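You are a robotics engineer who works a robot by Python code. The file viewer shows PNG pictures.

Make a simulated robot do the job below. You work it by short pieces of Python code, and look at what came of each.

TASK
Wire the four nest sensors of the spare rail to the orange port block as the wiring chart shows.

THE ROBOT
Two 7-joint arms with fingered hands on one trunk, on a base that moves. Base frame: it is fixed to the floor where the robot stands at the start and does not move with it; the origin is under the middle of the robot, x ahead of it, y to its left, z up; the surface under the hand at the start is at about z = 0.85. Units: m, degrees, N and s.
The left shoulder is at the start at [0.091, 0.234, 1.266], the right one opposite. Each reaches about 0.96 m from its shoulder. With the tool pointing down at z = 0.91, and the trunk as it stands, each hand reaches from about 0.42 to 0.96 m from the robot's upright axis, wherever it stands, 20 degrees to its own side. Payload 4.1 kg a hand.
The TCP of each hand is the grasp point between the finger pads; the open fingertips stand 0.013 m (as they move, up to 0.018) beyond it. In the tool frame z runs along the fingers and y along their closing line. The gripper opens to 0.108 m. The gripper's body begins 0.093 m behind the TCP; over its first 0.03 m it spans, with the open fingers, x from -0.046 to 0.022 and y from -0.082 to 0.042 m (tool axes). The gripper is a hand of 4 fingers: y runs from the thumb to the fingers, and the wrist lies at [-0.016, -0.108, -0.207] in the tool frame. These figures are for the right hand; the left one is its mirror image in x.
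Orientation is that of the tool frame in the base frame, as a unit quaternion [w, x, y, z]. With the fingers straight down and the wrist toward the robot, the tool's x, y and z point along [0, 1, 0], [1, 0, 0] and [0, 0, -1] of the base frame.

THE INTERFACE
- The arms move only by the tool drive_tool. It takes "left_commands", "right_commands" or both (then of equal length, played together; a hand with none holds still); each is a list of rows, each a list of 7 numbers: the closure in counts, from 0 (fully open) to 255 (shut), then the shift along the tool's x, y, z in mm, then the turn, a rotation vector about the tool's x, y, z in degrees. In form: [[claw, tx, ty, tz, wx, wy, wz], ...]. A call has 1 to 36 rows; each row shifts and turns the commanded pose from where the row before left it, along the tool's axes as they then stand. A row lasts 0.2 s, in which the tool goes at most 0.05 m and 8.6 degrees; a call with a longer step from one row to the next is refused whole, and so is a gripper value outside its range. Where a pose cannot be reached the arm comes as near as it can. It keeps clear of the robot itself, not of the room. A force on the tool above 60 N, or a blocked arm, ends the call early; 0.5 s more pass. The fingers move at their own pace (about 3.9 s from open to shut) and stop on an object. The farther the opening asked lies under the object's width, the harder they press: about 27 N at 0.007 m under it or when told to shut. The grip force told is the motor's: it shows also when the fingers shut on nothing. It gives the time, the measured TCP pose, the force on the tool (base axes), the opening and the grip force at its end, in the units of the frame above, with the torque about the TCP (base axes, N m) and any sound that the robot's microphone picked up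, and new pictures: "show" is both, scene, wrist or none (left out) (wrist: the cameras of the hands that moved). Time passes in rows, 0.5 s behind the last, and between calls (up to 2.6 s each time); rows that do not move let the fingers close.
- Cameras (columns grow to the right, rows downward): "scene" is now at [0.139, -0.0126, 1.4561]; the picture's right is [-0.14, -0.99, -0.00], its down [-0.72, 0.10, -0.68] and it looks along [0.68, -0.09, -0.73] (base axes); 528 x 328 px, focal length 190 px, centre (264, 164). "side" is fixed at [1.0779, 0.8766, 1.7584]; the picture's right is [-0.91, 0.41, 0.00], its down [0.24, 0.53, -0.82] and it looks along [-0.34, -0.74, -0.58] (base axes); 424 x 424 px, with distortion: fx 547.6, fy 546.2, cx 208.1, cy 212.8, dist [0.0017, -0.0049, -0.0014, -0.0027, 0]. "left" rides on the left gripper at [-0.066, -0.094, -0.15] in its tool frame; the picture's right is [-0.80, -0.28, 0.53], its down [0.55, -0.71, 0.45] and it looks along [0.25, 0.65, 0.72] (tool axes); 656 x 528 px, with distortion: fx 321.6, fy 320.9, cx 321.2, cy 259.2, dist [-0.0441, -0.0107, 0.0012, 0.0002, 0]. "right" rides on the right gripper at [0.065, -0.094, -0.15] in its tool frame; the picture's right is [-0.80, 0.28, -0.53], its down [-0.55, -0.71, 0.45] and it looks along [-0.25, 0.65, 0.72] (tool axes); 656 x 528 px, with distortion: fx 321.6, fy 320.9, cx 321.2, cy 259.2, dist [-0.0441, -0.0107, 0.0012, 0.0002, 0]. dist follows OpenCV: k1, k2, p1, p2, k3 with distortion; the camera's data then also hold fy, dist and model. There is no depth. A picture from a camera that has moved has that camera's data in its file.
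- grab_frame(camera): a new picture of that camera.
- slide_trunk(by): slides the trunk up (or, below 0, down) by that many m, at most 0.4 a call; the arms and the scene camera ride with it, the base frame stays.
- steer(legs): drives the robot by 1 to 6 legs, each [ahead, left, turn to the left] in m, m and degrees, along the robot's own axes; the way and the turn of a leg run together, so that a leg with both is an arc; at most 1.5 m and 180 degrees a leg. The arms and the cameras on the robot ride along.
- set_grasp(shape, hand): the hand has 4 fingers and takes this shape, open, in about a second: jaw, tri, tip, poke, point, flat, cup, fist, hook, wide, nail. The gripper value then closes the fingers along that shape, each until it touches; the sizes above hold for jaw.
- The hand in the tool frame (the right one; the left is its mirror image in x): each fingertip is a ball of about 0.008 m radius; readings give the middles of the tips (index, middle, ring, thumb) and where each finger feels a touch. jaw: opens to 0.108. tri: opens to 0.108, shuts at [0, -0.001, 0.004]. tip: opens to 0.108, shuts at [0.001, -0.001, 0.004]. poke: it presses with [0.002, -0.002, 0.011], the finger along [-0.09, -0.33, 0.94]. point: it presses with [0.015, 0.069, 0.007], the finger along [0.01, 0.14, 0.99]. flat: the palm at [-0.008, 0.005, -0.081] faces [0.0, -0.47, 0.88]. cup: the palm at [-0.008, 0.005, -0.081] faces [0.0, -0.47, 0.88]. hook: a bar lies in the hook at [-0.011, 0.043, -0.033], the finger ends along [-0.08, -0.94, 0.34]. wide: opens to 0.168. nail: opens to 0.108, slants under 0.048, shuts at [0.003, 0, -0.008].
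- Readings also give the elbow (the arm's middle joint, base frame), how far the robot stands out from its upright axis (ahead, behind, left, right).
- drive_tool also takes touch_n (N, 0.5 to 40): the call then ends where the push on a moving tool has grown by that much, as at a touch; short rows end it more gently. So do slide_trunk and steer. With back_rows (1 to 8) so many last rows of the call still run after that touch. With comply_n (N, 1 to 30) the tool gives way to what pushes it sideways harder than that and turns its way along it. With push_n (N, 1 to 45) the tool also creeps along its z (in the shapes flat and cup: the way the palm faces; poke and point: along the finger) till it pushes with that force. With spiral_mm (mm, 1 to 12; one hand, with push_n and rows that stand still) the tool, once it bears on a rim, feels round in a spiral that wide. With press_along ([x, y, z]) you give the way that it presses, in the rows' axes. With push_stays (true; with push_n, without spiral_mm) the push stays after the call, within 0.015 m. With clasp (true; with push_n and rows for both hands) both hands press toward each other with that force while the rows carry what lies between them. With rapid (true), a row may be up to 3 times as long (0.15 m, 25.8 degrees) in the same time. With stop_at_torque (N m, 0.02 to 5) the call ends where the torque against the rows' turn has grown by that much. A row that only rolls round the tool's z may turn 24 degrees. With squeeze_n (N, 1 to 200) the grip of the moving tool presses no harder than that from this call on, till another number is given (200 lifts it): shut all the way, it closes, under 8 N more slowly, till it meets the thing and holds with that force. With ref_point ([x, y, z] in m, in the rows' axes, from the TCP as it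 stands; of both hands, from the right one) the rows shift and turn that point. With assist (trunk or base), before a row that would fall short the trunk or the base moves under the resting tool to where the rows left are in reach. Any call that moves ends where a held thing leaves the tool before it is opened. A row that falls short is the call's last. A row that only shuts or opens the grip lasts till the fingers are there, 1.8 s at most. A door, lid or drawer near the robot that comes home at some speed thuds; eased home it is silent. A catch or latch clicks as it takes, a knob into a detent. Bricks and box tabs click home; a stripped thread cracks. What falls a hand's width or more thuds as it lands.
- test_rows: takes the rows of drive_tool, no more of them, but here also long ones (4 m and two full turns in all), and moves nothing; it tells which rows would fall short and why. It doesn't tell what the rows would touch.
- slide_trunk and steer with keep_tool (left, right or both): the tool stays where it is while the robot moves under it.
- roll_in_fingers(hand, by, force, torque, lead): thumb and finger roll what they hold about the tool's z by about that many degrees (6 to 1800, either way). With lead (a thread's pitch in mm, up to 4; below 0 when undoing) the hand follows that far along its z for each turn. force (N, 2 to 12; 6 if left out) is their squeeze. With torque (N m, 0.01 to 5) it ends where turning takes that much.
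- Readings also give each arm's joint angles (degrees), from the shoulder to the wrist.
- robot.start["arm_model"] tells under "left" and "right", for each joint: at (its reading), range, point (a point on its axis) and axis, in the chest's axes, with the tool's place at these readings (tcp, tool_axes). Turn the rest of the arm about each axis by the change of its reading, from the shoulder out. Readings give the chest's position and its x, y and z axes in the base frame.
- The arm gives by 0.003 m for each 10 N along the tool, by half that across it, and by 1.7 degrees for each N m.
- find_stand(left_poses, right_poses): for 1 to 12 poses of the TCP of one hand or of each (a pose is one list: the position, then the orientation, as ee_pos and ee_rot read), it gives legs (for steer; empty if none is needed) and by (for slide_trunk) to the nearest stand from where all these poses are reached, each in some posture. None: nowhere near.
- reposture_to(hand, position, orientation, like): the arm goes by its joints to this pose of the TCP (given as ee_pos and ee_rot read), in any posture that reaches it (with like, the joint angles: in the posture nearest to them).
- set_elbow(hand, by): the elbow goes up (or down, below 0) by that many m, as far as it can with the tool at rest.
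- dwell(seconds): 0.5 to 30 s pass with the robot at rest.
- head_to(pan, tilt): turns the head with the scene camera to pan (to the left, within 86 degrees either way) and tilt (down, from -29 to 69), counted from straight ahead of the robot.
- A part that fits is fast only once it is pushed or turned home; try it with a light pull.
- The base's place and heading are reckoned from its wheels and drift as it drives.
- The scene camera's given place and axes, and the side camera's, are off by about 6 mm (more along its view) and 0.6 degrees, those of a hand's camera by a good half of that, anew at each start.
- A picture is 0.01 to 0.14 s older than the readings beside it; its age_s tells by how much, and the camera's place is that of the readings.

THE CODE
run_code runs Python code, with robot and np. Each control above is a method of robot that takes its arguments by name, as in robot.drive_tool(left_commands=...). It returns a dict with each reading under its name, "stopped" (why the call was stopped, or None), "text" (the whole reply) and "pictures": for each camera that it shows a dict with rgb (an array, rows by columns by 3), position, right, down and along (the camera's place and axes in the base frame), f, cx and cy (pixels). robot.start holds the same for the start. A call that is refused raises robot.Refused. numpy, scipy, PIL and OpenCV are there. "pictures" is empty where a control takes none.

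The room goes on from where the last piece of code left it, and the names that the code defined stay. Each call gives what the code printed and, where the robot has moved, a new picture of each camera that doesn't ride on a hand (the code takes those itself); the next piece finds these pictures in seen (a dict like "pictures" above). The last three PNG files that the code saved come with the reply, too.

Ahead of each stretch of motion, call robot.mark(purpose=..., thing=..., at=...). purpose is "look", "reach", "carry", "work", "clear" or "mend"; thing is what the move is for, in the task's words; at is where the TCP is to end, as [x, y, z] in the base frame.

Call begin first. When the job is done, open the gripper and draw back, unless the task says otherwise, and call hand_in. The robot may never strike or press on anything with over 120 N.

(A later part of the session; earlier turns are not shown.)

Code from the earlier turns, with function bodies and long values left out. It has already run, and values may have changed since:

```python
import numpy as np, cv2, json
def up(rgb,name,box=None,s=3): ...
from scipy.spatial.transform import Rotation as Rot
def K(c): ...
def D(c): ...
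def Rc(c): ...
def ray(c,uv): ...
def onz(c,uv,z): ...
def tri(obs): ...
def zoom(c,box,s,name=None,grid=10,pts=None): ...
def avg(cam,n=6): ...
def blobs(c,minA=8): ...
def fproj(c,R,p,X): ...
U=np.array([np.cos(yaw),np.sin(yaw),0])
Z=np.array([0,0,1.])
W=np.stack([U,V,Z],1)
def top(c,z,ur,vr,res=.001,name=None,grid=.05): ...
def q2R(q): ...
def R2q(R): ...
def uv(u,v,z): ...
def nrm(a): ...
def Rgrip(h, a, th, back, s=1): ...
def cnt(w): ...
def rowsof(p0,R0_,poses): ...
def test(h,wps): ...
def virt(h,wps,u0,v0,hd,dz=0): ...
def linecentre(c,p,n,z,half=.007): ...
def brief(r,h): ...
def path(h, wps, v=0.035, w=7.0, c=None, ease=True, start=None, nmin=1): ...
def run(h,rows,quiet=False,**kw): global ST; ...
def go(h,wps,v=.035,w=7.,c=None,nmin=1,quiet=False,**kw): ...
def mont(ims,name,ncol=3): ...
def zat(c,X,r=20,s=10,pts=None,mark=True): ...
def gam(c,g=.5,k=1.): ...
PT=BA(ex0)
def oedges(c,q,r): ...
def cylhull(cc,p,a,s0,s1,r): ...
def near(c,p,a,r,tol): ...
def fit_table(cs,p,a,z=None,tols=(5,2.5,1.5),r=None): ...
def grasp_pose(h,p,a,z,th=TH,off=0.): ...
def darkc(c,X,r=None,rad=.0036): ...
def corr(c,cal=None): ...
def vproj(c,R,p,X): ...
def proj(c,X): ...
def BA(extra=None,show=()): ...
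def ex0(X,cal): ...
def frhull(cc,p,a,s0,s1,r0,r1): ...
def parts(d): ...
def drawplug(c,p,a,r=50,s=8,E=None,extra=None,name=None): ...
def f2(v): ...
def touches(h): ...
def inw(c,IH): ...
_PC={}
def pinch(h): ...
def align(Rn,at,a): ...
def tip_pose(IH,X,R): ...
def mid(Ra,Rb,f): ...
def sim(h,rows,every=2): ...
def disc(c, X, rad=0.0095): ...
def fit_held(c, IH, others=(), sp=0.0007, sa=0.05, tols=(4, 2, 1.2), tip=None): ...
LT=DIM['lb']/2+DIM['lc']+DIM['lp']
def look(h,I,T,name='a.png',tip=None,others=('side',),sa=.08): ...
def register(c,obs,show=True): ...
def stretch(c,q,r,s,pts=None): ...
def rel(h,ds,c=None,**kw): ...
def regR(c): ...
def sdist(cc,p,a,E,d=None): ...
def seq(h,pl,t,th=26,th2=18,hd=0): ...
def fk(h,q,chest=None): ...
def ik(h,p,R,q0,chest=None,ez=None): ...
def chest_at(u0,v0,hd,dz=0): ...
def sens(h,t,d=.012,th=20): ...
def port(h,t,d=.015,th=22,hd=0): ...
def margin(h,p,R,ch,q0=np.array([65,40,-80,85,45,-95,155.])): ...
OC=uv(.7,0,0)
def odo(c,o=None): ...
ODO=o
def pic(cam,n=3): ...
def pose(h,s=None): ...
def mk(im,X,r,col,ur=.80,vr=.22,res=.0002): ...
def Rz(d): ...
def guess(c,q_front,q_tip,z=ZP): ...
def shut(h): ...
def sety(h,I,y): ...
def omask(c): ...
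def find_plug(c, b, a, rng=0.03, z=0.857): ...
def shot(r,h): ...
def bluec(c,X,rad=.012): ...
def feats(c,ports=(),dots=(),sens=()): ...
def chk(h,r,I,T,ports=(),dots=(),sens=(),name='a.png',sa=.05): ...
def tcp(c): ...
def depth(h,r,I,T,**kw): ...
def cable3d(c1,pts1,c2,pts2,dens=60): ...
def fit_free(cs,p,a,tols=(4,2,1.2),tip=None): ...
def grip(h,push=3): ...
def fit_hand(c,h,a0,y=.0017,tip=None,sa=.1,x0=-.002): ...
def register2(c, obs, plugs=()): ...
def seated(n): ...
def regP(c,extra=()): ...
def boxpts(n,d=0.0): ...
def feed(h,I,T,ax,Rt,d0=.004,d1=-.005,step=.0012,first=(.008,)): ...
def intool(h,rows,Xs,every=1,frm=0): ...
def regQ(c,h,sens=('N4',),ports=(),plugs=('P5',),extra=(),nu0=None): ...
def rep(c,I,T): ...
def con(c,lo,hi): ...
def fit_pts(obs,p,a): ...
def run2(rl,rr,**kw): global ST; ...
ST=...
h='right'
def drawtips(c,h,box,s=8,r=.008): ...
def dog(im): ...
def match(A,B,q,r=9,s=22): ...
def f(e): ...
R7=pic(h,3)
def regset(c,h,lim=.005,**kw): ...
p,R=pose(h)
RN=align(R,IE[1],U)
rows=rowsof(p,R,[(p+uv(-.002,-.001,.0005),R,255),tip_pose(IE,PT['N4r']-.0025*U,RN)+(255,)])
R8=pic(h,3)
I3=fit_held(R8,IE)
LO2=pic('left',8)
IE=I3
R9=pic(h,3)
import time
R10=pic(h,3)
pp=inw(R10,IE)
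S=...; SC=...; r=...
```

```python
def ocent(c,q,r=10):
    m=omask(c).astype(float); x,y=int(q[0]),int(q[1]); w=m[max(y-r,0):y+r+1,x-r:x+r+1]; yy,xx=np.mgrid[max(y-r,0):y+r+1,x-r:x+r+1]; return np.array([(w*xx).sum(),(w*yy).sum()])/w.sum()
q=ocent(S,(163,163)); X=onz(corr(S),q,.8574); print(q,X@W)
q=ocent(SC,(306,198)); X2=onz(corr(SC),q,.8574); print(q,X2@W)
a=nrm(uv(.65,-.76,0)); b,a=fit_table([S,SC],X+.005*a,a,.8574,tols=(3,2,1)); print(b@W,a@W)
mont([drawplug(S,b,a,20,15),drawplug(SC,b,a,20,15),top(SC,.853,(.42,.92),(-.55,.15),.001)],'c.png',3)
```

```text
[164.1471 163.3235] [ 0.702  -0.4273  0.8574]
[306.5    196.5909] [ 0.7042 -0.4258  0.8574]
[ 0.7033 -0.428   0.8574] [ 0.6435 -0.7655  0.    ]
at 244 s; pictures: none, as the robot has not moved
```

View /workdir/runs/start0/c.png

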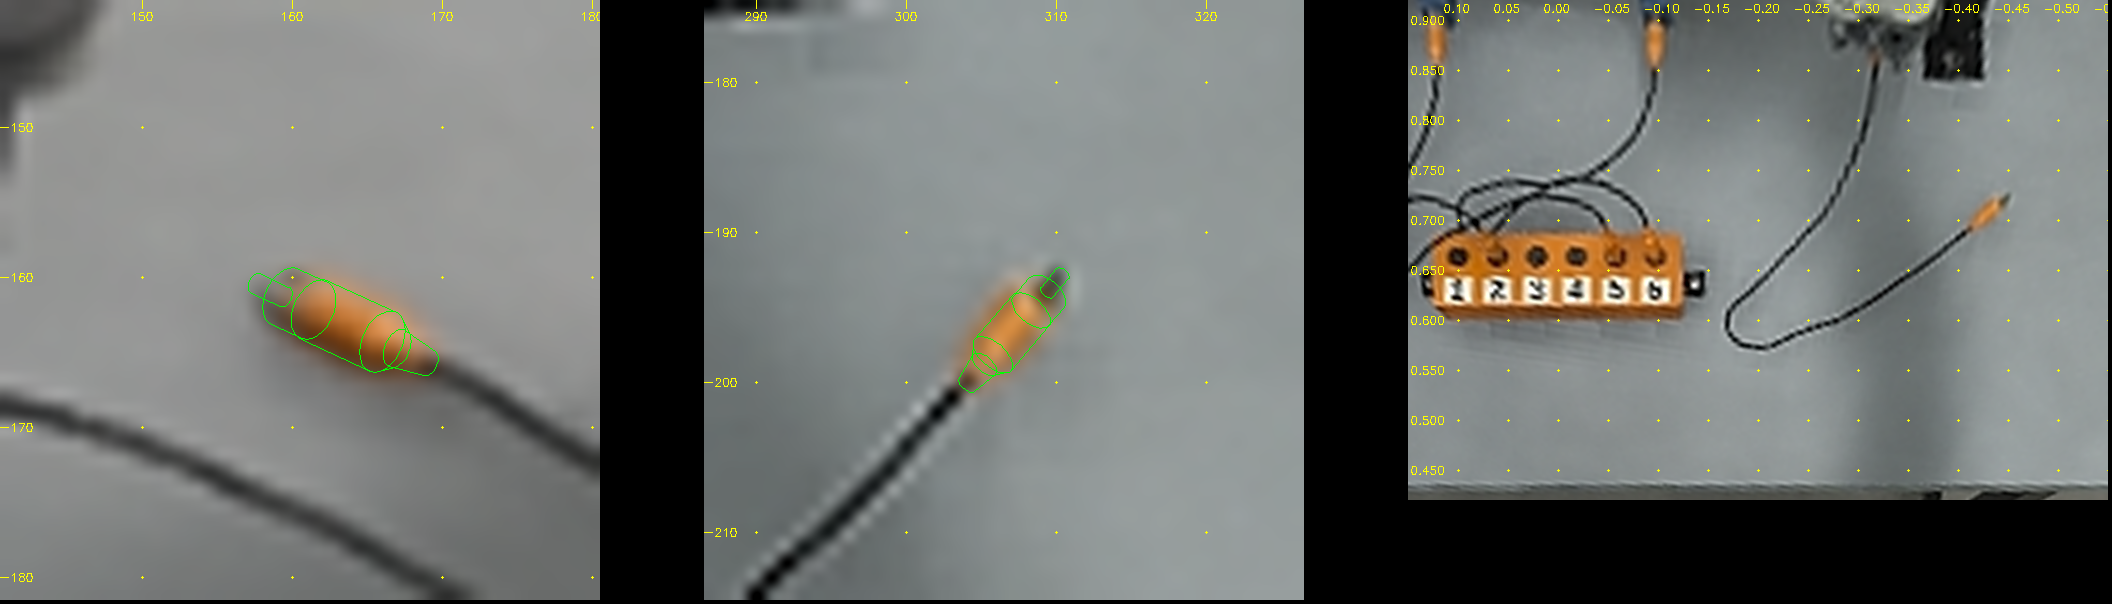

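```python
TH=20
p,R=pose(h)
pg,Rg=grasp_pose(h,b,a,.8605,th=TH)
pP,RP=port(h,'P3',.02,TH,15)
print(test(h,[(p+.03*Z,R),(pg+.04*Z,Rg),(pg,Rg),(uv(.70,-.38,.93),mid(Rg,RP,.15)),(uv(.70,-.2,1.02),mid(Rg,RP,.6)),(uv(.68,-.03,1.02),mid(Rg,RP,.9)),(pP+.07*Z,RP),(pP,RP)])['text'].split('\n')[0])
robot.mark(purpose='clear',thing='plug in the NEST 4 sensor',at=(p+uv(-.008,0,.026)).tolist())
r=rel(h,[(.6,0.3,0),(0,0,0),(0,0,0)],c=cnt(.026))
p,R=pose(h)
wps=[(p+uv(-.008,-.001,.027),R,.016),(uv(.765,-.365,.945),mid(R,Rg,.5)),(pg+uv(0,0,.06),Rg),(pg+uv(0,0,.03),Rg,.016)]
rows=path(h,wps,v=.03,w=7); sim(h,rows,3)
if r['right_width']>.02:
    robot.mark(purpose='reach',thing='free plug of the NEST 4 lead',at=pg.tolist())
    r=run(h,rows)
    R12=pic(h,3)
    b2,a2,sc=find_plug(R12,b,a); print(b2@W,a2@W,sc, fit_table([R12],b2,a2,None,tols=(2,1))[0]@W)
    mont([drawplug(gam(R12,.7),b2,a2,50,7),zoom(gam(R12,.7),(0,0,656,528),1.33,grid=1000)],'a.png',2)
```

```text
every row is in reach
t 245.6 stop None uvz [ 0.8246 -0.3037  0.9117] F [ 0.7384 -0.418   0.9   ] w 0.0273 g 0.0 
  tips [[0.0022, 0.0213, -0.0082], [-0.0093, -0.004, -0.0516], [-0.0268, -0.0085, -0.0601], [0.0005, -0.0225, -0.0091]] q [76.3, 14.6, -103.6, 41.4, -108.7, 81.5, -34.0]
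   left_mean force : [-0.04, -0.34, -0.05]
   right_mean force : [-0.16, -0.35, -0.55]
   right joints allow a turn about the tool's z of : [30.0, -210.0]
0 tcp [ 0.822 -0.303  0.92 ] cam [ 0.865 -0.213  1.079] wrist [ 0.776 -0.194  1.121]
3 tcp [ 0.793 -0.332  0.942] cam [ 0.846 -0.248  1.102] wrist [ 0.761 -0.212  1.14 ]
6 tcp [ 0.748 -0.383  0.936] cam [ 0.817 -0.315  1.097] wrist [ 0.746 -0.25   1.128]
9 tcp [ 0.706 -0.427  0.906] cam [ 0.783 -0.375  1.07 ] wrist [ 0.733 -0.292  1.095]
11 tcp [ 0.706 -0.428  0.883] cam [ 0.782 -0.377  1.047] wrist [ 0.733 -0.293  1.072]
every row is in reach
t 248.4 stop None uvz [ 0.7039 -0.4314  0.8824] F [-1.0008  0.2416  0.4   ] w 0.0273 g 0.1 
  tips [[0.0022, 0.0213, -0.0082], [-0.0085, -0.0053, -0.0513], [-0.0268, -0.0085, -0.0601], [0.0005, -0.0225, -0.0091]] q [68.5, 28.5, -102.2, 56.8, -100.2, 91.5, 14.0]
   right joints allow a turn about the tool's z of : [190.0, -140.0]
[ 0.7045 -0.4298  0.857 ] [ 0.6653 -0.7466  0.    ] 25.19600438401103 [ 0.7022 -0.4316  0.8513]
at 248 s; pictures: scene, side, a.png
```

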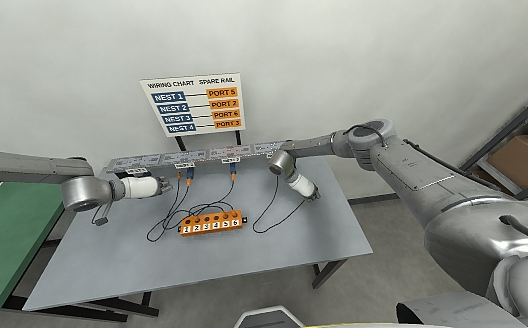

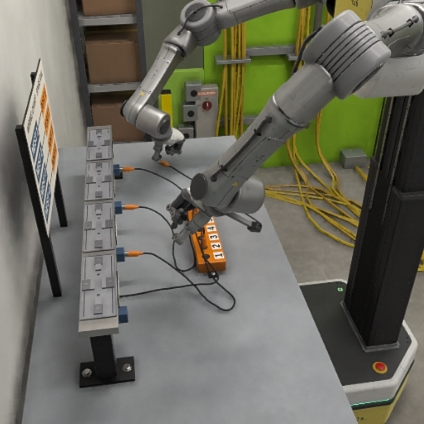

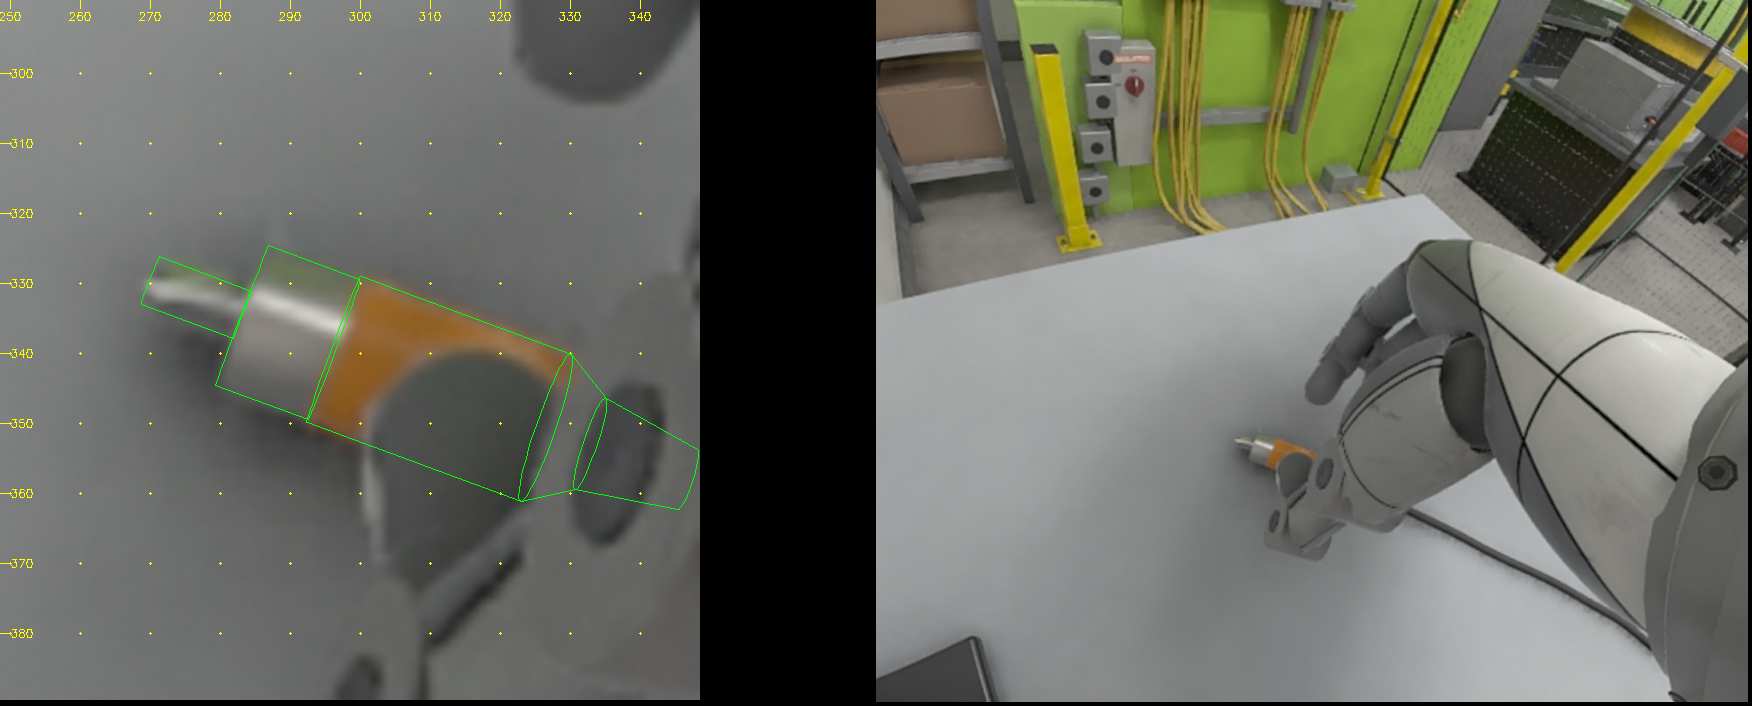

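```python
b,a=fit_table([R12],b2,a2,.8574,tols=(2,1))
pg,Rg=grasp_pose(h,b,a,.8595,th=TH,off=-.0015)
p,R=pose(h)
rows=rowsof(p,R,[(pg+d*Z,Rg,cnt(.023)) for d in (.024,.014,.006,.002,.0005,-.001,-.0022,-.0034)])
r=run(h,rows,touch_n=2.5)
R13=pic(h,2)
b,a=fit_table([R13],b,a,.8574,tols=(5,3,2,1)); print(b@W,a@W, np.array(pinch(h))@W)
P0,R0=tcp(R13); bt=R0.T@(b-P0); print('in tool',bt,R0.T@a)
drawplug(gam(R13,.6),b,a,50,7,name='b.png')
if abs(bt[0]-.003)<.0025 and abs(bt[1]-.001)<.0035 and np.array(pinch(h))[:,2].max()<.8605:
    R14=grip(h)
```

```text
t 251.0 stop stopped in row 8 (right hand): the force on the tool changed by as much as was asked; the commanded pose now lies on the row's line, as far along as the tool got uvz [ 0.7045 -0.4279  0.8511] F [-0.6687  0.5411  1.6   ] w 0.0235 g 0.1 
  tips [[0.0016, 0.019, -0.0077], [-0.0102, -0.004, -0.0518], [-0.0268, -0.0085, -0.0601], [-0.0004, -0.0196, -0.0081]] q [65.9, 25.2, -102.9, 51.2, -101.7, 89.1, 11.5]
   right_touch : [[-0.0043, 0.0152, 0.0006], None, None, None]
   right joints allow a turn about the tool's z of : [150.0, -140.0]
   stopped in row 8 (right hand) : the force on the tool changed by as much as was asked; the commanded pose now lies on the row's line, as far along as the tool got
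[ 0.7047 -0.4301  0.8573] [ 0.6622 -0.7493  0.    ] [[ 0.6908 -0.4396  0.8589]
 [ 0.7184 -0.4126  0.8585]]
in tool [ 0.003   0.0023 -0.0056] [ 0.9419 -0.0012  0.3358]
t 253.2 stop None uvz [ 0.7056 -0.428   0.8496] F [ 0.1231 -0.0697  1.6   ] w 0.0109 g 4.6 
  tips [[0.0026, 0.0116, -0.0085], [-0.0094, -0.0033, -0.0606], [-0.0274, -0.0048, -0.0691], [0.0004, -0.0124, -0.0091]] q [65.9, 25.0, -102.9, 50.9, -101.7, 89.0, 11.4]
   left_mean force : [-0.2, 0.18, 0.01]
   right_mean force : [-0.31, -0.26, 3.27]
   right_touch : [[0.0003, 0.0077, -0.0059], None, None, [0.0012, -0.0067, -0.008]]
   right joints allow a turn about the tool's z of : [150.0, -140.0]
t 254.3 stop None uvz [ 0.7054 -0.4277  0.8493] F [-0.0221 -1.0438  2.4   ] w 0.0102 g 12.2 
  tips [[0.0026, 0.0116, -0.0085], [-0.0093, -0.0038, -0.063], [-0.0267, -0.0037, -0.0706], [0.0014, -0.0136, -0.0087]] q [65.8, 25.0, -102.9, 50.8, -101.7, 89.0, 11.4]
   left_mean force : [-0.24, -0.15, 0.03]
   right_mean force : [-0.11, 0.07, 2.96]
   right_touch : [[0.0031, 0.0068, -0.0067], None, None, [0.0006, -0.0066, -0.0084]]
   right joints allow a turn about the tool's z of : [150.0, -140.0]
at 254 s; pictures: scene, side, b.png, a.png
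```

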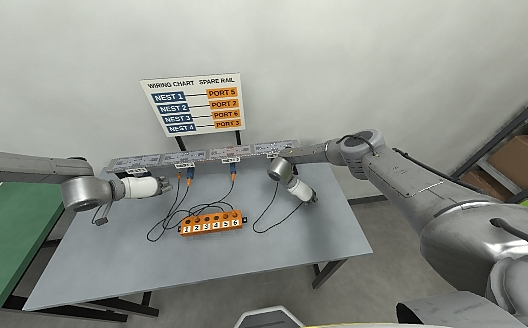

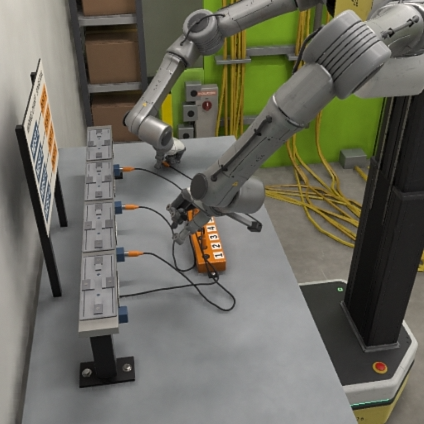

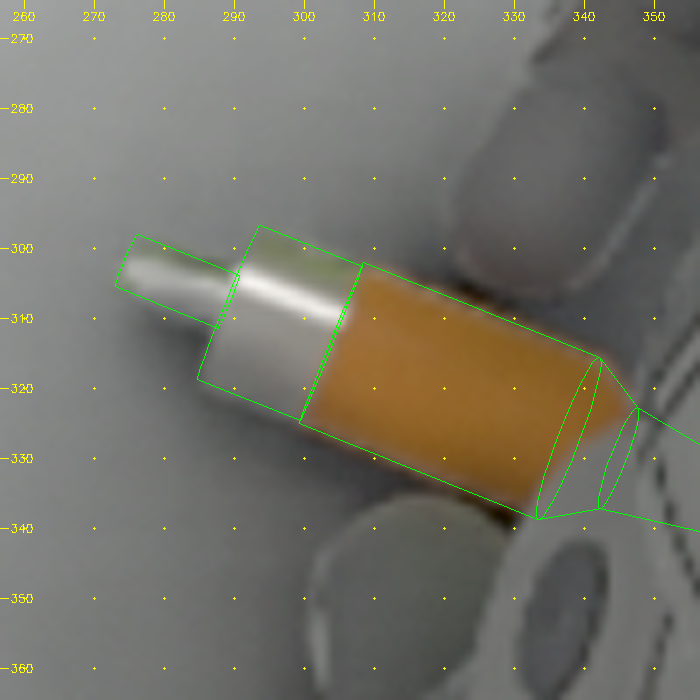

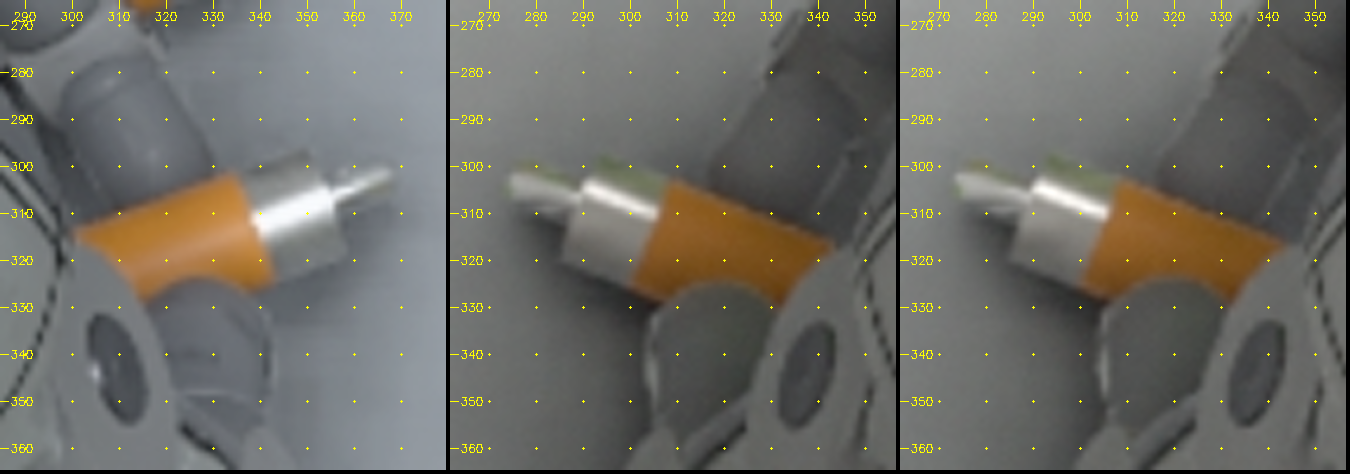

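```python
P0,R0=tcp(R14); I0=(R0.T@(b-P0),R0.T@a); IE=fit_hand(R14,h,I0[1],x0=-.003,y=.001); print(I0,IE)
p,R=pose(h)
pP,RP=port(h,'P3',.04,TH,15); RP=align(RP,IE[1],-Z)
print(np.degrees(Rot.from_matrix(R.T@RP).magnitude()))
wps=[(p+uv(-.002,.002,.02),R,.012),(uv(.68,-.39,.94),mid(R,RP,.15)),(uv(.685,-.28,1.02),mid(R,RP,.45)),(uv(.70,-.12,1.04),mid(R,RP,.75)),(uv(.68,-.01,1.02),mid(R,RP,.95))]
rows=path(h,wps,v=.028,w=6); sim(h,rows,3); print(len(rows))
for f in (0,.15,.3,.45,.6,.75,.95): print(f,(mid(R,RP,f)@-IE[1])@W)
def jsim(h,rows,every=4):
    q=np.array(ST[h+'_joint angles']); pp_,RR=pose(h)
    for i,r_ in enumerate(rows):
        pp_=pp_+RR@np.array(r_[1:4])/1e3; RR=RR@Rot.from_rotvec(np.radians(r_[4:])).as_matrix()
        q,e,el=ik(h,pp_,RR,q)
        if i%every==0 or i==len(rows)-1: print(i,np.round(q),round(e,2),el@W)
jsim(h,path(h,wps+[(pP,RP)],v=.028,w=6))
```

```text
(array([ 0.0043,  0.003 , -0.007 ]), array([ 0.9412, -0.0006,  0.338 ])) (array([ 0.0036,  0.001 , -0.0071]), array([ 0.941 , -0.0064,  0.3383]))
136.5520669254886
0 tcp [ 0.705 -0.426  0.855] cam [ 0.782 -0.373  1.019] wrist [ 0.73  -0.291  1.044]
3 tcp [ 0.692 -0.407  0.905] cam [ 0.766 -0.385  1.077] wrist [ 0.723 -0.301  1.111]
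6 tcp [ 0.681 -0.37   0.954] cam [ 0.743 -0.401  1.13 ] wrist [ 0.713 -0.319  1.18 ]
9 tcp [ 0.683 -0.324  0.988] cam [ 0.722 -0.402  1.155] wrist [ 0.705 -0.329  1.221]
12 tcp [ 0.686 -0.274  1.02 ] cam [ 0.695 -0.393  1.166] wrist [ 0.685 -0.333  1.246]
15 tcp [ 0.692 -0.207  1.029] cam [ 0.666 -0.353  1.145] wrist [ 0.661 -0.311  1.236]
18 tcp [ 0.698 -0.138  1.038] cam [ 0.635 -0.298  1.116] wrist [ 0.63  -0.276  1.214]
21 tcp [ 0.691 -0.069  1.031] cam [ 0.592 -0.225  1.068] wrist [ 0.583 -0.224  1.168]
24 tcp [ 0.68 -0.01  1.02] cam [ 0.556 -0.152  1.024] wrist [ 0.54  -0.167  1.122]
every row is in reach
25
0 [-0.6665  0.7455  0.0003]
0.15 [-0.4851  0.8585  0.1663]
0.3 [-0.3021  0.8808  0.3644]
0.45 [-0.1408  0.8097  0.5697]
0.6 [-0.0214  0.654   0.7562]
0.75 [0.0408 0.4336 0.9002]
0.95 [0.0226 0.0877 0.9959]
0 [  66.   24. -102.   50. -102.   90.   11.] 0.0 [ 0.5604 -0.4731  1.2634]
4 [ 69.  37. -96.  70. -93.  87.  24.] 0.0 [ 0.5603 -0.54    1.3163]
8 [ 70.  44. -90.  81. -84.  77.  35.] 0.0 [ 0.5471 -0.583   1.341 ]
12 [ 67.  49. -83.  89. -79.  61.  47.] 0.0 [ 0.5315 -0.6106  1.3427]
16 [ 62.  45. -79.  93. -85.  42.  63.] 0.0 [ 0.5281 -0.6     1.3075]
20 [  58.   37.  -74.   96. -115.   26.   99.] 0.0 [ 0.5294 -0.5617  1.2594]
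24 [  39.   21.  -60.   98. -162.   29.  129.] 0.0 [ 0.4592 -0.4926  1.1288]
28 [  21.   10.  -52.   83. -164.   14.  109.] 0.0 [ 0.356  -0.4407  1.053 ]
at 254 s; pictures: scene, side
```

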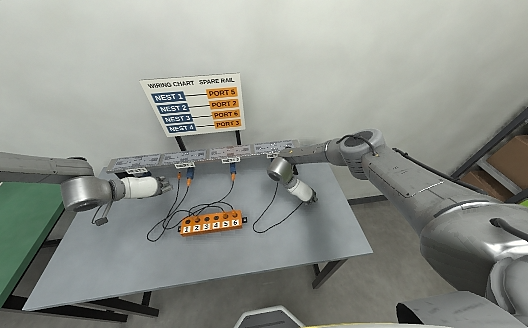

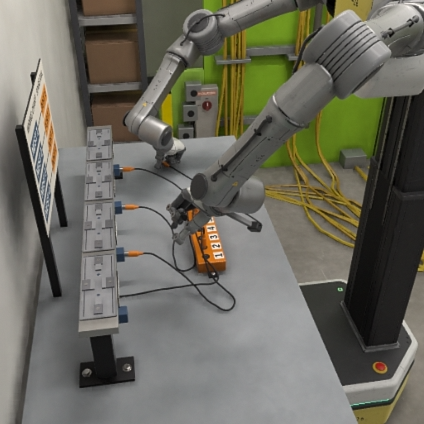

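```python
def Rpp(h,psi,phi,th):
    d=uv(np.cos(np.radians(psi)),np.sin(np.radians(psi)),0); f=np.radians(phi)
    return Rgrip(h,-(np.cos(f)*d+np.sin(f)*Z),th,np.cos(f)*Z-np.sin(f)*d)
print(np.degrees(Rot.from_matrix(R.T@Rpp(h,131.5,0,TH)).magnitude()))
wps=[(p+uv(-.002,.002,.02),R,.012),(uv(.68,-.40,.93),Rpp(h,115,15,TH)),(uv(.65,-.31,1.03),Rpp(h,75,35,TH)),(uv(.645,-.17,1.065),Rpp(h,32,52,TH)),(uv(.665,-.04,1.045),Rpp(h,12,66,TH)),(uv(.66,.005,1.01),Rpp(h,12,75,TH))]
rows=path(h,wps,v=.028,w=6.5); sim(h,rows,3); print(len(rows))
pS,_=tip_pose(IE,PT['P3']-.012*Z,RP)
rows2=path(h,wps+[(pS+.04*Z,RP),(pS,RP)],v=.03,w=7); print(len(rows2)); print(robot.test_rows(right_commands=rows2)['text'].split('\n')[0])
jsim(h,rows2,3)
```

```text
0.270157705480168
0 tcp [ 0.705 -0.426  0.855] cam [ 0.781 -0.373  1.019] wrist [ 0.73  -0.291  1.044]
3 tcp [ 0.691 -0.412  0.901] cam [ 0.785 -0.391  1.063] wrist [ 0.749 -0.305  1.101]
6 tcp [ 0.674 -0.382  0.95 ] cam [ 0.777 -0.416  1.104] wrist [ 0.768 -0.333  1.159]
9 tcp [ 0.661 -0.343  0.994] cam [ 0.748 -0.429  1.137] wrist [ 0.763 -0.356  1.204]
12 tcp [ 0.65  -0.3    1.032] cam [ 0.704 -0.428  1.159] wrist [ 0.738 -0.373  1.236]
15 tcp [ 0.648 -0.242  1.047] cam [ 0.649 -0.391  1.162] wrist [ 0.691 -0.356  1.247]
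18 tcp [ 0.646 -0.183  1.062] cam [ 0.591 -0.335  1.159] wrist [ 0.634 -0.322  1.249]
21 tcp [ 0.655 -0.106  1.055] cam [ 0.554 -0.246  1.132] wrist [ 0.586 -0.249  1.228]
24 tcp [ 0.663 -0.028  1.035] cam [ 0.53  -0.151  1.086] wrist [ 0.545 -0.164  1.184]
26 tcp [0.66  0.005 1.01 ] cam [ 0.521 -0.118  1.043] wrist [ 0.526 -0.134  1.142]
every row is in reach
27
29
every row is in reach
0 [  66.   24. -102.   50. -102.   90.   11.] 0.0 [ 0.5604 -0.4732  1.2636]
3 [ 68.  30. -99.  56. -91.  93.  13.] 0.0 [ 0.5648 -0.5054  1.2942]
6 [ 68.  37. -91.  62. -77.  94.  21.] 0.0 [ 0.5565 -0.5454  1.3105]
9 [ 65.  43. -84.  71. -66.  88.  35.] 0.0 [ 0.5392 -0.5859  1.3167]
12 [ 62.  48. -77.  82. -60.  74.  51.] 0.0 [ 0.5178 -0.6186  1.3127]
15 [ 58.  49. -73.  93. -66.  53.  71.] 0.0 [ 0.5049 -0.6293  1.2982]
18 [ 58.  45. -72. 102. -91.  35. 105.] 0.0 [ 0.5139 -0.6097  1.2861]
21 [  60.   33.  -71.  104. -137.   38.  152.] 0.0 [ 0.5425 -0.5326  1.2607]
24 [  36.   16.  -57.   99. -162.   40.  135.] 0.0 [ 0.4464 -0.4644  1.1111]
27 [  21.    9.  -53.   82. -164.   12.  109.] 0.0 [ 0.3558 -0.4386  1.0527]
28 [  21.    9.  -53.   79. -164.   10.  109.] 0.0 [ 0.3559 -0.4356  1.0526]
at 254 s; pictures: scene, side
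```

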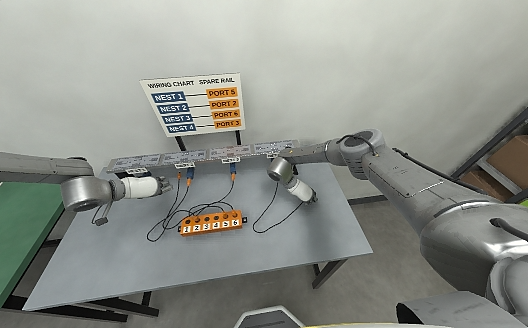

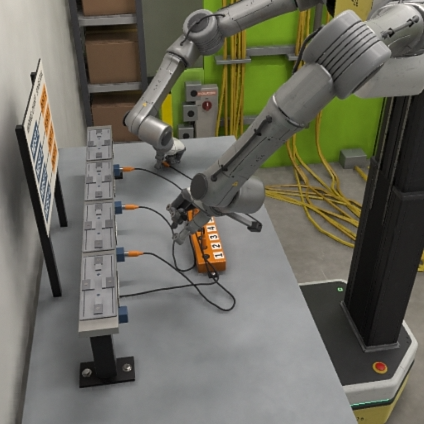

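```python
for hd in (5,15):
    pP,RP_=port(h,'P3',.02,TH,hd)
    for ez in (1.0,1.02,1.05,1.08,1.12,1.2):
        for q0 in ([21,9,-53,79,-140,10,109],[21,9,-53,79,0,-10,-50],[21,9,-53,79,-90,-10,40]):
            q,e,el=ik(h,pP,RP_,np.array(q0,float),ez=ez); print(hd,ez,np.round(q),round(e,1),np.round(el@W,3),end=' | ')
        print()
```

```text
5 1.0 [   6.   -5.  -37.   76. -151.   10.   72.] 0.0 [ 0.255 -0.361  1.026] | 5 1.0 [  5.  -6. -50.  72. -58.  -9. -17.] 0.0 [ 0.246 -0.35   1.026] | 5 1.0 [  6.  -4. -51.  71. -61. -10. -12.] 0.0 [ 0.253 -0.356  1.026] | 
5 1.02 [   8.   -3.  -39.   79. -164.   12.   88.] 0.0 [ 0.268 -0.373  1.027] | 5 1.02 [  6.  -5. -51.  72. -59. -10. -15.] 0.0 [ 0.249 -0.352  1.026] | 5 1.02 [  9.  -2. -55.  71. -66. -12.  -2.] 0.0 [ 0.273 -0.372  1.028] | 
5 1.05 [   8.   -3.  -39.   79. -164.   12.   89.] 0.0 [ 0.268 -0.374  1.027] | 5 1.05 [ 13.   1. -60.  71. -68. -16.   6.] 0.0 [ 0.296 -0.388  1.032] | 5 1.05 [ 17.   3. -64.  71. -68. -19.  12.] 0.0 [ 0.317 -0.4    1.037] | 
5 1.08 [   8.   -3.  -39.   79. -164.   12.   89.] 0.0 [ 0.268 -0.374  1.027] | 5 1.08 [ 32.   9. -85.  72. -60. -35.  30.] 0.0 [ 0.408 -0.424  1.079] | 5 1.08 [ 33.   9. -85.  72. -60. -35.  30.] 0.0 [ 0.409 -0.424  1.08 ] | 
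5 1.12 [   8.   -3.  -39.   79. -164.   12.   89.] 0.0 [ 0.268 -0.374  1.027] | 5 1.12 [  43.   10. -100.   73.  -53.  -45.   40.] 0.0 [ 0.462 -0.417  1.119] | 5 1.12 [  43.   10. -100.   73.  -53.  -45.   40.] 0.0 [ 0.462 -0.417  1.119] | 
5 1.2 [   8.   -3.  -39.   79. -164.   12.   89.] 0.1 [ 0.268 -0.374  1.027] | 5 1.2 [  58.    7. -119.   74.  -43.  -56.   55.] 0.2 [ 0.518 -0.38   1.181] | 5 1.2 [  61.    6. -123.   75.  -40.  -59.   58.] 0.0 [ 0.526 -0.369  1.194] | 
15 1.0 [   6.   -4.  -37.   71. -106.   15.   25.] 0.0 [ 0.256 -0.362  1.026] | 15 1.0 [  8.  -1. -55.  81.  -6. -13. -65.] 0.0 [ 0.262 -0.376  1.025] | 15 1.0 [  9.  -0. -56.  80. -13. -11. -56.] 0.0 [ 0.27  -0.382  1.026] | 
15 1.02 [  10.   -0.  -43.   71. -107.   10.   34.] 0.0 [ 0.281 -0.386  1.028] | 15 1.02 [  9.  -0. -56.  80. -15. -11. -55.] 0.0 [ 0.271 -0.383  1.026] | 15 1.02 [ 11.   2. -58.  77. -29.  -9. -37.] 0.0 [ 0.285 -0.393  1.029] | 
15 1.05 [  20.    8.  -51.   77. -152.    9.   94.] 0.0 [ 0.344 -0.43   1.047] | 15 1.05 [ 21.   8. -66.  71. -73.  -9.  21.] 0.0 [ 0.349 -0.429  1.049] | 15 1.05 [ 22.   8. -66.  71. -73. -10.  22.] 0.0 [ 0.351 -0.43   1.05 ] | 
15 1.08 [  22.    9.  -53.   80. -164.   11.  109.] 0.0 [ 0.356 -0.437  1.053] | 15 1.08 [ 31.  12. -79.  72. -72. -19.  36.] 0.0 [ 0.406 -0.444  1.08 ] | 15 1.08 [ 31.  12. -78.  72. -72. -19.  35.] 0.0 [ 0.404 -0.444  1.078] | 
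15 1.12 [  22.    9.  -53.   80. -164.   11.  109.] 0.1 [ 0.356 -0.437  1.053] | 15 1.12 [ 42.  14. -94.  72. -67. -30.  46.] 0.0 [ 0.46  -0.442  1.12 ] | 15 1.12 [ 42.  14. -94.  72. -67. -30.  46.] 0.0 [ 0.461 -0.442  1.12 ] | 
15 1.2 [  22.    9.  -53.   80. -164.   11.  109.] 0.2 [ 0.357 -0.437  1.053] | 15 1.2 [  56.   12. -113.   73.  -57.  -43.   59.] 0.2 [ 0.516 -0.412  1.177] | 15 1.2 [  60.   10. -120.   73.  -54.  -47.   63.] 0.0 [ 0.531 -0.394  1.199] |
at 254 s; pictures: none, as the robot has not moved
```

```python
def prof(h,qs,n=6):
    out=[]
    for qa,qb in zip(qs[:-1],qs[1:]):
        for f in np.linspace(0,1,n,endpoint=False)+1/n:
            q=qa+(qb-qa)*f; P,Rr,pts=fk(h,q); c=(Rr@-IE[1])@W; y=Rr[:,1]@W
            print(np.round(q),np.round(P@W,3),'cord',np.round(c,2),'psi',round(np.degrees(np.arctan2(c[1],c[0]))),'handhd',round(np.degrees(np.arctan2(y[1],y[0]))-90)%360)
            out.append((P,Rr))
    return out
q0=np.array(ST['right_joint angles'])
q3,e,_=ik(h,uv(.65,-.31,1.03),Rpp(h,75,35,TH),np.array([62,48,-77,82,-60,74,51.]),ez=1.33)
q4,e4,_=ik(h,uv(.645,-.19,1.065),Rpp(h,35,50,TH),np.array([62,48,-85,95,-65,40,80.]),ez=1.36)
q5,e5,_=ik(h,uv(.66,.005,1.02),Rpp(h,12,80,TH),np.array([50,22,-95,90,-67,-25,50.]),ez=1.25)
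print(q0,np.round(q3),np.round(q4),np.round(q5),e,e4,e5)
o=prof(h,[q3,q4,q5])
print(); o=prof(h,[q3,q5],10)
```

```text
[  65.8   25.  -102.9   50.8 -101.7   89.    11.4] [ 66.  48. -84.  78. -57.  79.  42.] [ 69.  52. -91. 101. -61.  28.  80.] [  65.   20. -106.  100.  -25.  -46.   36.] 1.6427150532398667e-05 4.612622038803795e-05 0.00013974188120247658
[ 66.  48. -85.  82. -58.  71.  48.] [ 0.654 -0.29   1.028] cord [0.26 0.77 0.58] psi 71 handhd 69
[ 67.  49. -86.  85. -59.  62.  55.] [ 0.656 -0.27   1.029] cord [0.31 0.73 0.61] psi 67 handhd 62
[ 67.  50. -88.  89. -59.  54.  61.] [ 0.656 -0.25   1.033] cord [0.37 0.67 0.65] psi 61 handhd 55
[ 68.  50. -89.  93. -60.  45.  68.] [ 0.654 -0.229  1.04 ] cord [0.43 0.59 0.69] psi 54 handhd 48
[ 69.  51. -90.  97. -61.  36.  74.] [ 0.651 -0.209  1.051] cord [0.48 0.49 0.73] psi 46 handhd 41
[ 69.  52. -91. 101. -61.  28.  80.] [ 0.645 -0.19   1.065] cord [0.53 0.38 0.76] psi 36 handhd 35
[ 69.  47. -94. 101. -55.  15.  73.] [ 0.648 -0.131  1.066] cord [0.48 0.25 0.84] psi 27 handhd 34
[ 68.  41. -96. 101. -49.   3.  66.] [ 0.653 -0.083  1.066] cord [0.43 0.13 0.89] psi 17 handhd 32
[ 67.  36. -98. 100. -43.  -9.  58.] [ 0.659 -0.046  1.062] cord [0.37 0.04 0.93] psi 6 handhd 28
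[  67.   31. -101.  100.  -37.  -21.   51.] [ 0.663 -0.02   1.052] cord [ 0.3  -0.01  0.95] psi -1 handhd 23
[  66.   26. -103.  100.  -31.  -34.   43.] [ 0.664 -0.003  1.038] cord [ 0.24 -0.01  0.97] psi -2 handhd 18
[  65.   20. -106.  100.  -25.  -46.   36.] [0.66  0.005 1.02 ] cord [0.17 0.04 0.98] psi 14 handhd 12

[ 65.  45. -86.  80. -54.  67.  41.] [ 0.656 -0.249  1.018] cord [0.21 0.71 0.68] psi 74 handhd 71
[ 65.  42. -88.  82. -51.  54.  41.] [ 0.66  -0.191  1.013] cord [0.21 0.61 0.77] psi 71 handhd 66
[ 65.  40. -90.  84. -48.  42.  40.] [ 0.663 -0.139  1.012] cord [0.21 0.5  0.84] psi 67 handhd 61
[ 65.  37. -93.  86. -45.  29.  40.] [ 0.665 -0.095  1.015] cord [0.21 0.4  0.89] psi 62 handhd 55
[ 65.  34. -95.  89. -41.  17.  39.] [ 0.668 -0.058  1.018] cord [0.22 0.31 0.93] psi 55 handhd 48
[ 65.  31. -97.  91. -38.   4.  38.] [ 0.669 -0.029  1.022] cord [0.22 0.22 0.95] psi 46 handhd 41
[ 65.  29. -99.  93. -35.  -8.  38.] [ 0.67  -0.009  1.024] cord [0.21 0.15 0.97] psi 36 handhd 34
[  65.   26. -101.   95.  -32.  -21.   37.] [0.669 0.004 1.024] cord [0.2  0.1  0.97] psi 26 handhd 27
[  65.   23. -103.   97.  -29.  -33.   37.] [0.666 0.008 1.023] cord [0.19 0.06 0.98] psi 18 handhd 19
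[  65.   20. -106.  100.  -25.  -46.   36.] [0.66  0.005 1.02 ] cord [0.17 0.04 0.98] psi 14 handhd 12
at 254 s; pictures: none, as the robot has not moved
```

```python
def toraw(p,R):
    Q=cv2.Rodrigues(np.array([0,0,ODO[3]]))[0]; pr=OC+Q.T@(p-ODO[:3]-OC); q=Rot.from_matrix(Q.T@R).as_quat(); return pr.tolist(),[q[3],q[0],q[1],q[2]]
print(toraw(*pose(h)),ST['right_ee_pos'],ST['right_ee_rot'])
robot.mark(purpose='carry',thing='free plug of the NEST 4 lead, to PORT 3',at=tip_pose(IE,PT['P3']+.012*Z,RP)[0].tolist())
wps=[(p+uv(-.002,.002,.02),R,.012),(uv(.68,-.40,.93),Rpp(h,115,15,TH)),(uv(.65,-.31,1.03),Rpp(h,75,35,TH)),(uv(.645,-.20,1.06),Rpp(h,38,49,TH))]
r=go(h,wps,v=.028,w=6.5,squeeze_n=17)
R15=pic(h,2); I2=fit_held(R15,IE); print(I2)
mont([drawplug(gam(R15,.7),*inw(R15,I2),50,7),zoom(gam(R15,.7),(0,0,656,528),1.33,grid=1000)],'a.png',2)
o=prof(h,[np.array(ST['right_joint angles']),q5])
```

```text
([0.5681707776298491, -0.6039776466084045, 0.8497280348115054], [np.float64(0.09145669866966463), np.float64(0.8357312956077629), np.float64(-0.5216650201229025), np.float64(0.14510162159806378)]) [0.5676, -0.6047, 0.8498] [0.091, 0.836, -0.522, 0.145]
t 258.8 stop None uvz [ 0.6427 -0.2014  1.0591] F [ 0.3321  0.2995 -0.2   ] w 0.0088 g 7.7 
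  tips [[0.003, 0.0115, -0.0079], [-0.009, -0.003, -0.0646], [-0.0267, -0.0037, -0.0706], [0.002, -0.0122, -0.0093]] q [55.6, 50.3, -70.5, 99.5, -74.1, 44.7, 83.8]
   right_touch : [[0.0025, 0.0076, -0.0068], None, None, [0.0014, -0.007, -0.0081]]
   right joints allow a turn about the tool's z of : [40.0, -230.0]
(array([ 0.0033,  0.0007, -0.007 ]), array([0.9436, 0.0216, 0.3304]))
[ 57.  45. -76. 100. -66.  30.  76.] [ 0.639 -0.13   1.074] cord [0.47 0.25 0.85] psi 28 handhd 38
[ 59.  40. -82. 100. -58.  15.  68.] [ 0.64  -0.071  1.083] cord [0.43 0.09 0.9 ] psi 12 handhd 36
[ 60.  35. -88. 100. -50.  -1.  60.] [ 0.645 -0.028  1.083] cord [ 0.39 -0.02  0.92] psi -3 handhd 32
[ 62.  30. -94. 100. -42. -16.  52.] [ 0.653 -0.001  1.071] cord [ 0.33 -0.08  0.94] psi -13 handhd 26
[  64.   25. -100.  100.  -34.  -31.   44.] [0.658 0.009 1.047] cord [ 0.25 -0.06  0.97] psi -13 handhd 19
[  65.   20. -106.  100.  -25.  -46.   36.] [0.66  0.004 1.018] cord [0.17 0.04 0.98] psi 14 handhd 12
at 259 s; pictures: scene, side, a.png
```

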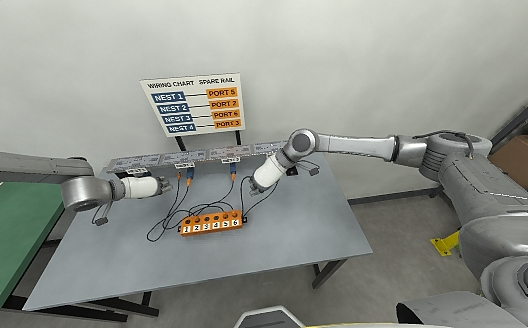

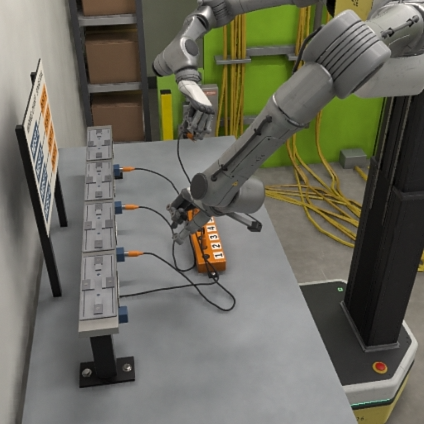

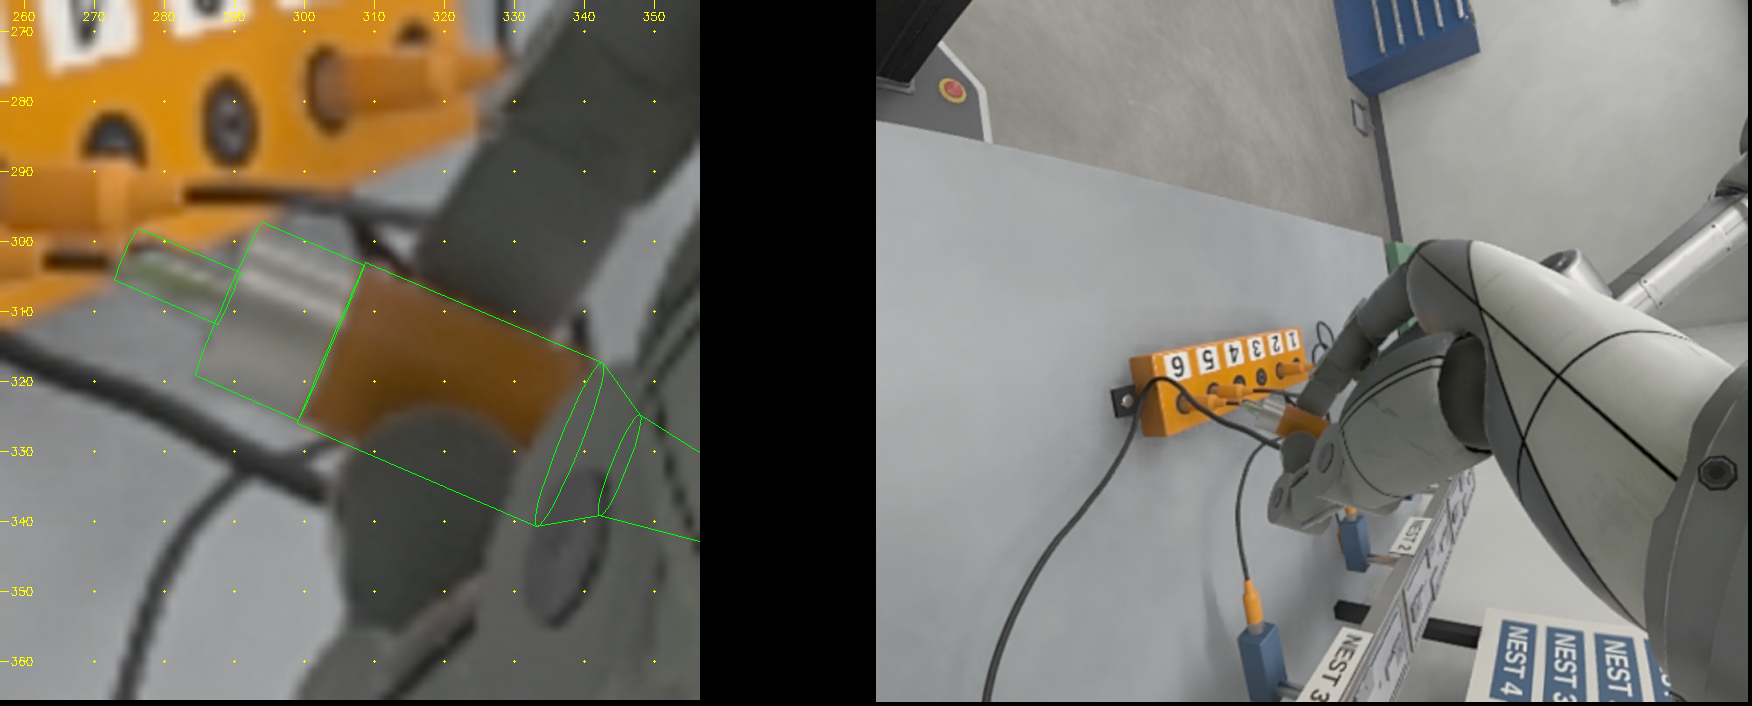

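```python
pt,Rt=uv(.695,-.005,1.025),Rpp(h,12,76,TH)
q5,e5,el=ik(h,pt,Rt,np.array([55,25,-100,95,-45,-30,55.]),ez=1.23); print(np.round(q5),e5)
o=prof(h,[np.array(ST['right_joint angles']),q5])
pr,qr=toraw(pt,Rt)
ST=r=robot.reposture_to(hand='right',position=pr,orientation=qr,like=q5.tolist()); brief(r,h)
R16=pic(h,3); I2=fit_held(R16,IE); print(I2)
LO4=pic('left',4); LO4['nus']=1.5; register(LO4,feats(LO4,ports=('P1','P4')))
mont([drawplug(gam(R16,.7),*inw(R16,I2),50,7),zoom(gam(R16,.7),(0,0,656,528),1.33,grid=1000,pts=[proj(corr(R16),PT[k])[0] for k in ['P1','P3','P4','N1']])],'a.png',2)
zoom(gam(LO4,.7),(0,0,656,528),2,name='b.png',grid=1000,pts=[proj(corr(LO4),PT[k])[0] for k in ['P1','P3','P4','N4']]); time.sleep(.3)
```

```text
[ 61.  23. -96.  98. -15. -38.  23.] 4.1813993546407094e-05
[ 56.  46. -75.  99. -64.  31.  74.] [ 0.643 -0.133  1.081] cord [0.47 0.24 0.85] psi 27 handhd 39
[ 57.  41. -79.  99. -55.  17.  64.] [ 0.651 -0.077  1.097] cord [0.43 0.07 0.9 ] psi 10 handhd 37
[ 58.  37. -83.  99. -45.   3.  53.] [ 0.666 -0.037  1.102] cord [ 0.38 -0.05  0.92] psi -7 handhd 32
[ 59.  32. -88.  99. -35. -11.  43.] [ 0.682 -0.013  1.09 ] cord [ 0.33 -0.1   0.94] psi -17 handhd 26
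[ 60.  27. -92.  99. -25. -24.  33.] [ 0.693 -0.002  1.063] cord [ 0.28 -0.07  0.96] psi -13 handhd 18
[ 61.  23. -96.  98. -15. -38.  23.] [ 0.695 -0.005  1.025] cord [0.24 0.06 0.97] psi 13 handhd 12
t 262.4 stop None uvz [ 0.6966 -0.0054  1.024 ] F [-0.4864  1.0067 -0.3   ] w 0.008 g 7.8 
  tips [[0.0028, 0.0109, -0.007], [-0.0093, -0.0018, -0.0645], [-0.0273, -0.0035, -0.0715], [0.0009, -0.0135, -0.0084]] q [61.4, 23.6, -96.8, 99.1, -16.0, -38.1, 24.1]
   right_touch : [[0.0011, 0.0058, -0.007], None, None, [0.0005, -0.0074, -0.0075]]
(array([ 0.0033,  0.0003, -0.0067]), array([0.9441, 0.0179, 0.3293]))
reg left [-1.5 -1.2  0.1] [ 0.08  0.01 -0.06] [[-0.0, -0.1], [0.0, 0.0]]
at 262 s; pictures: scene, side, a.png, b.png
```

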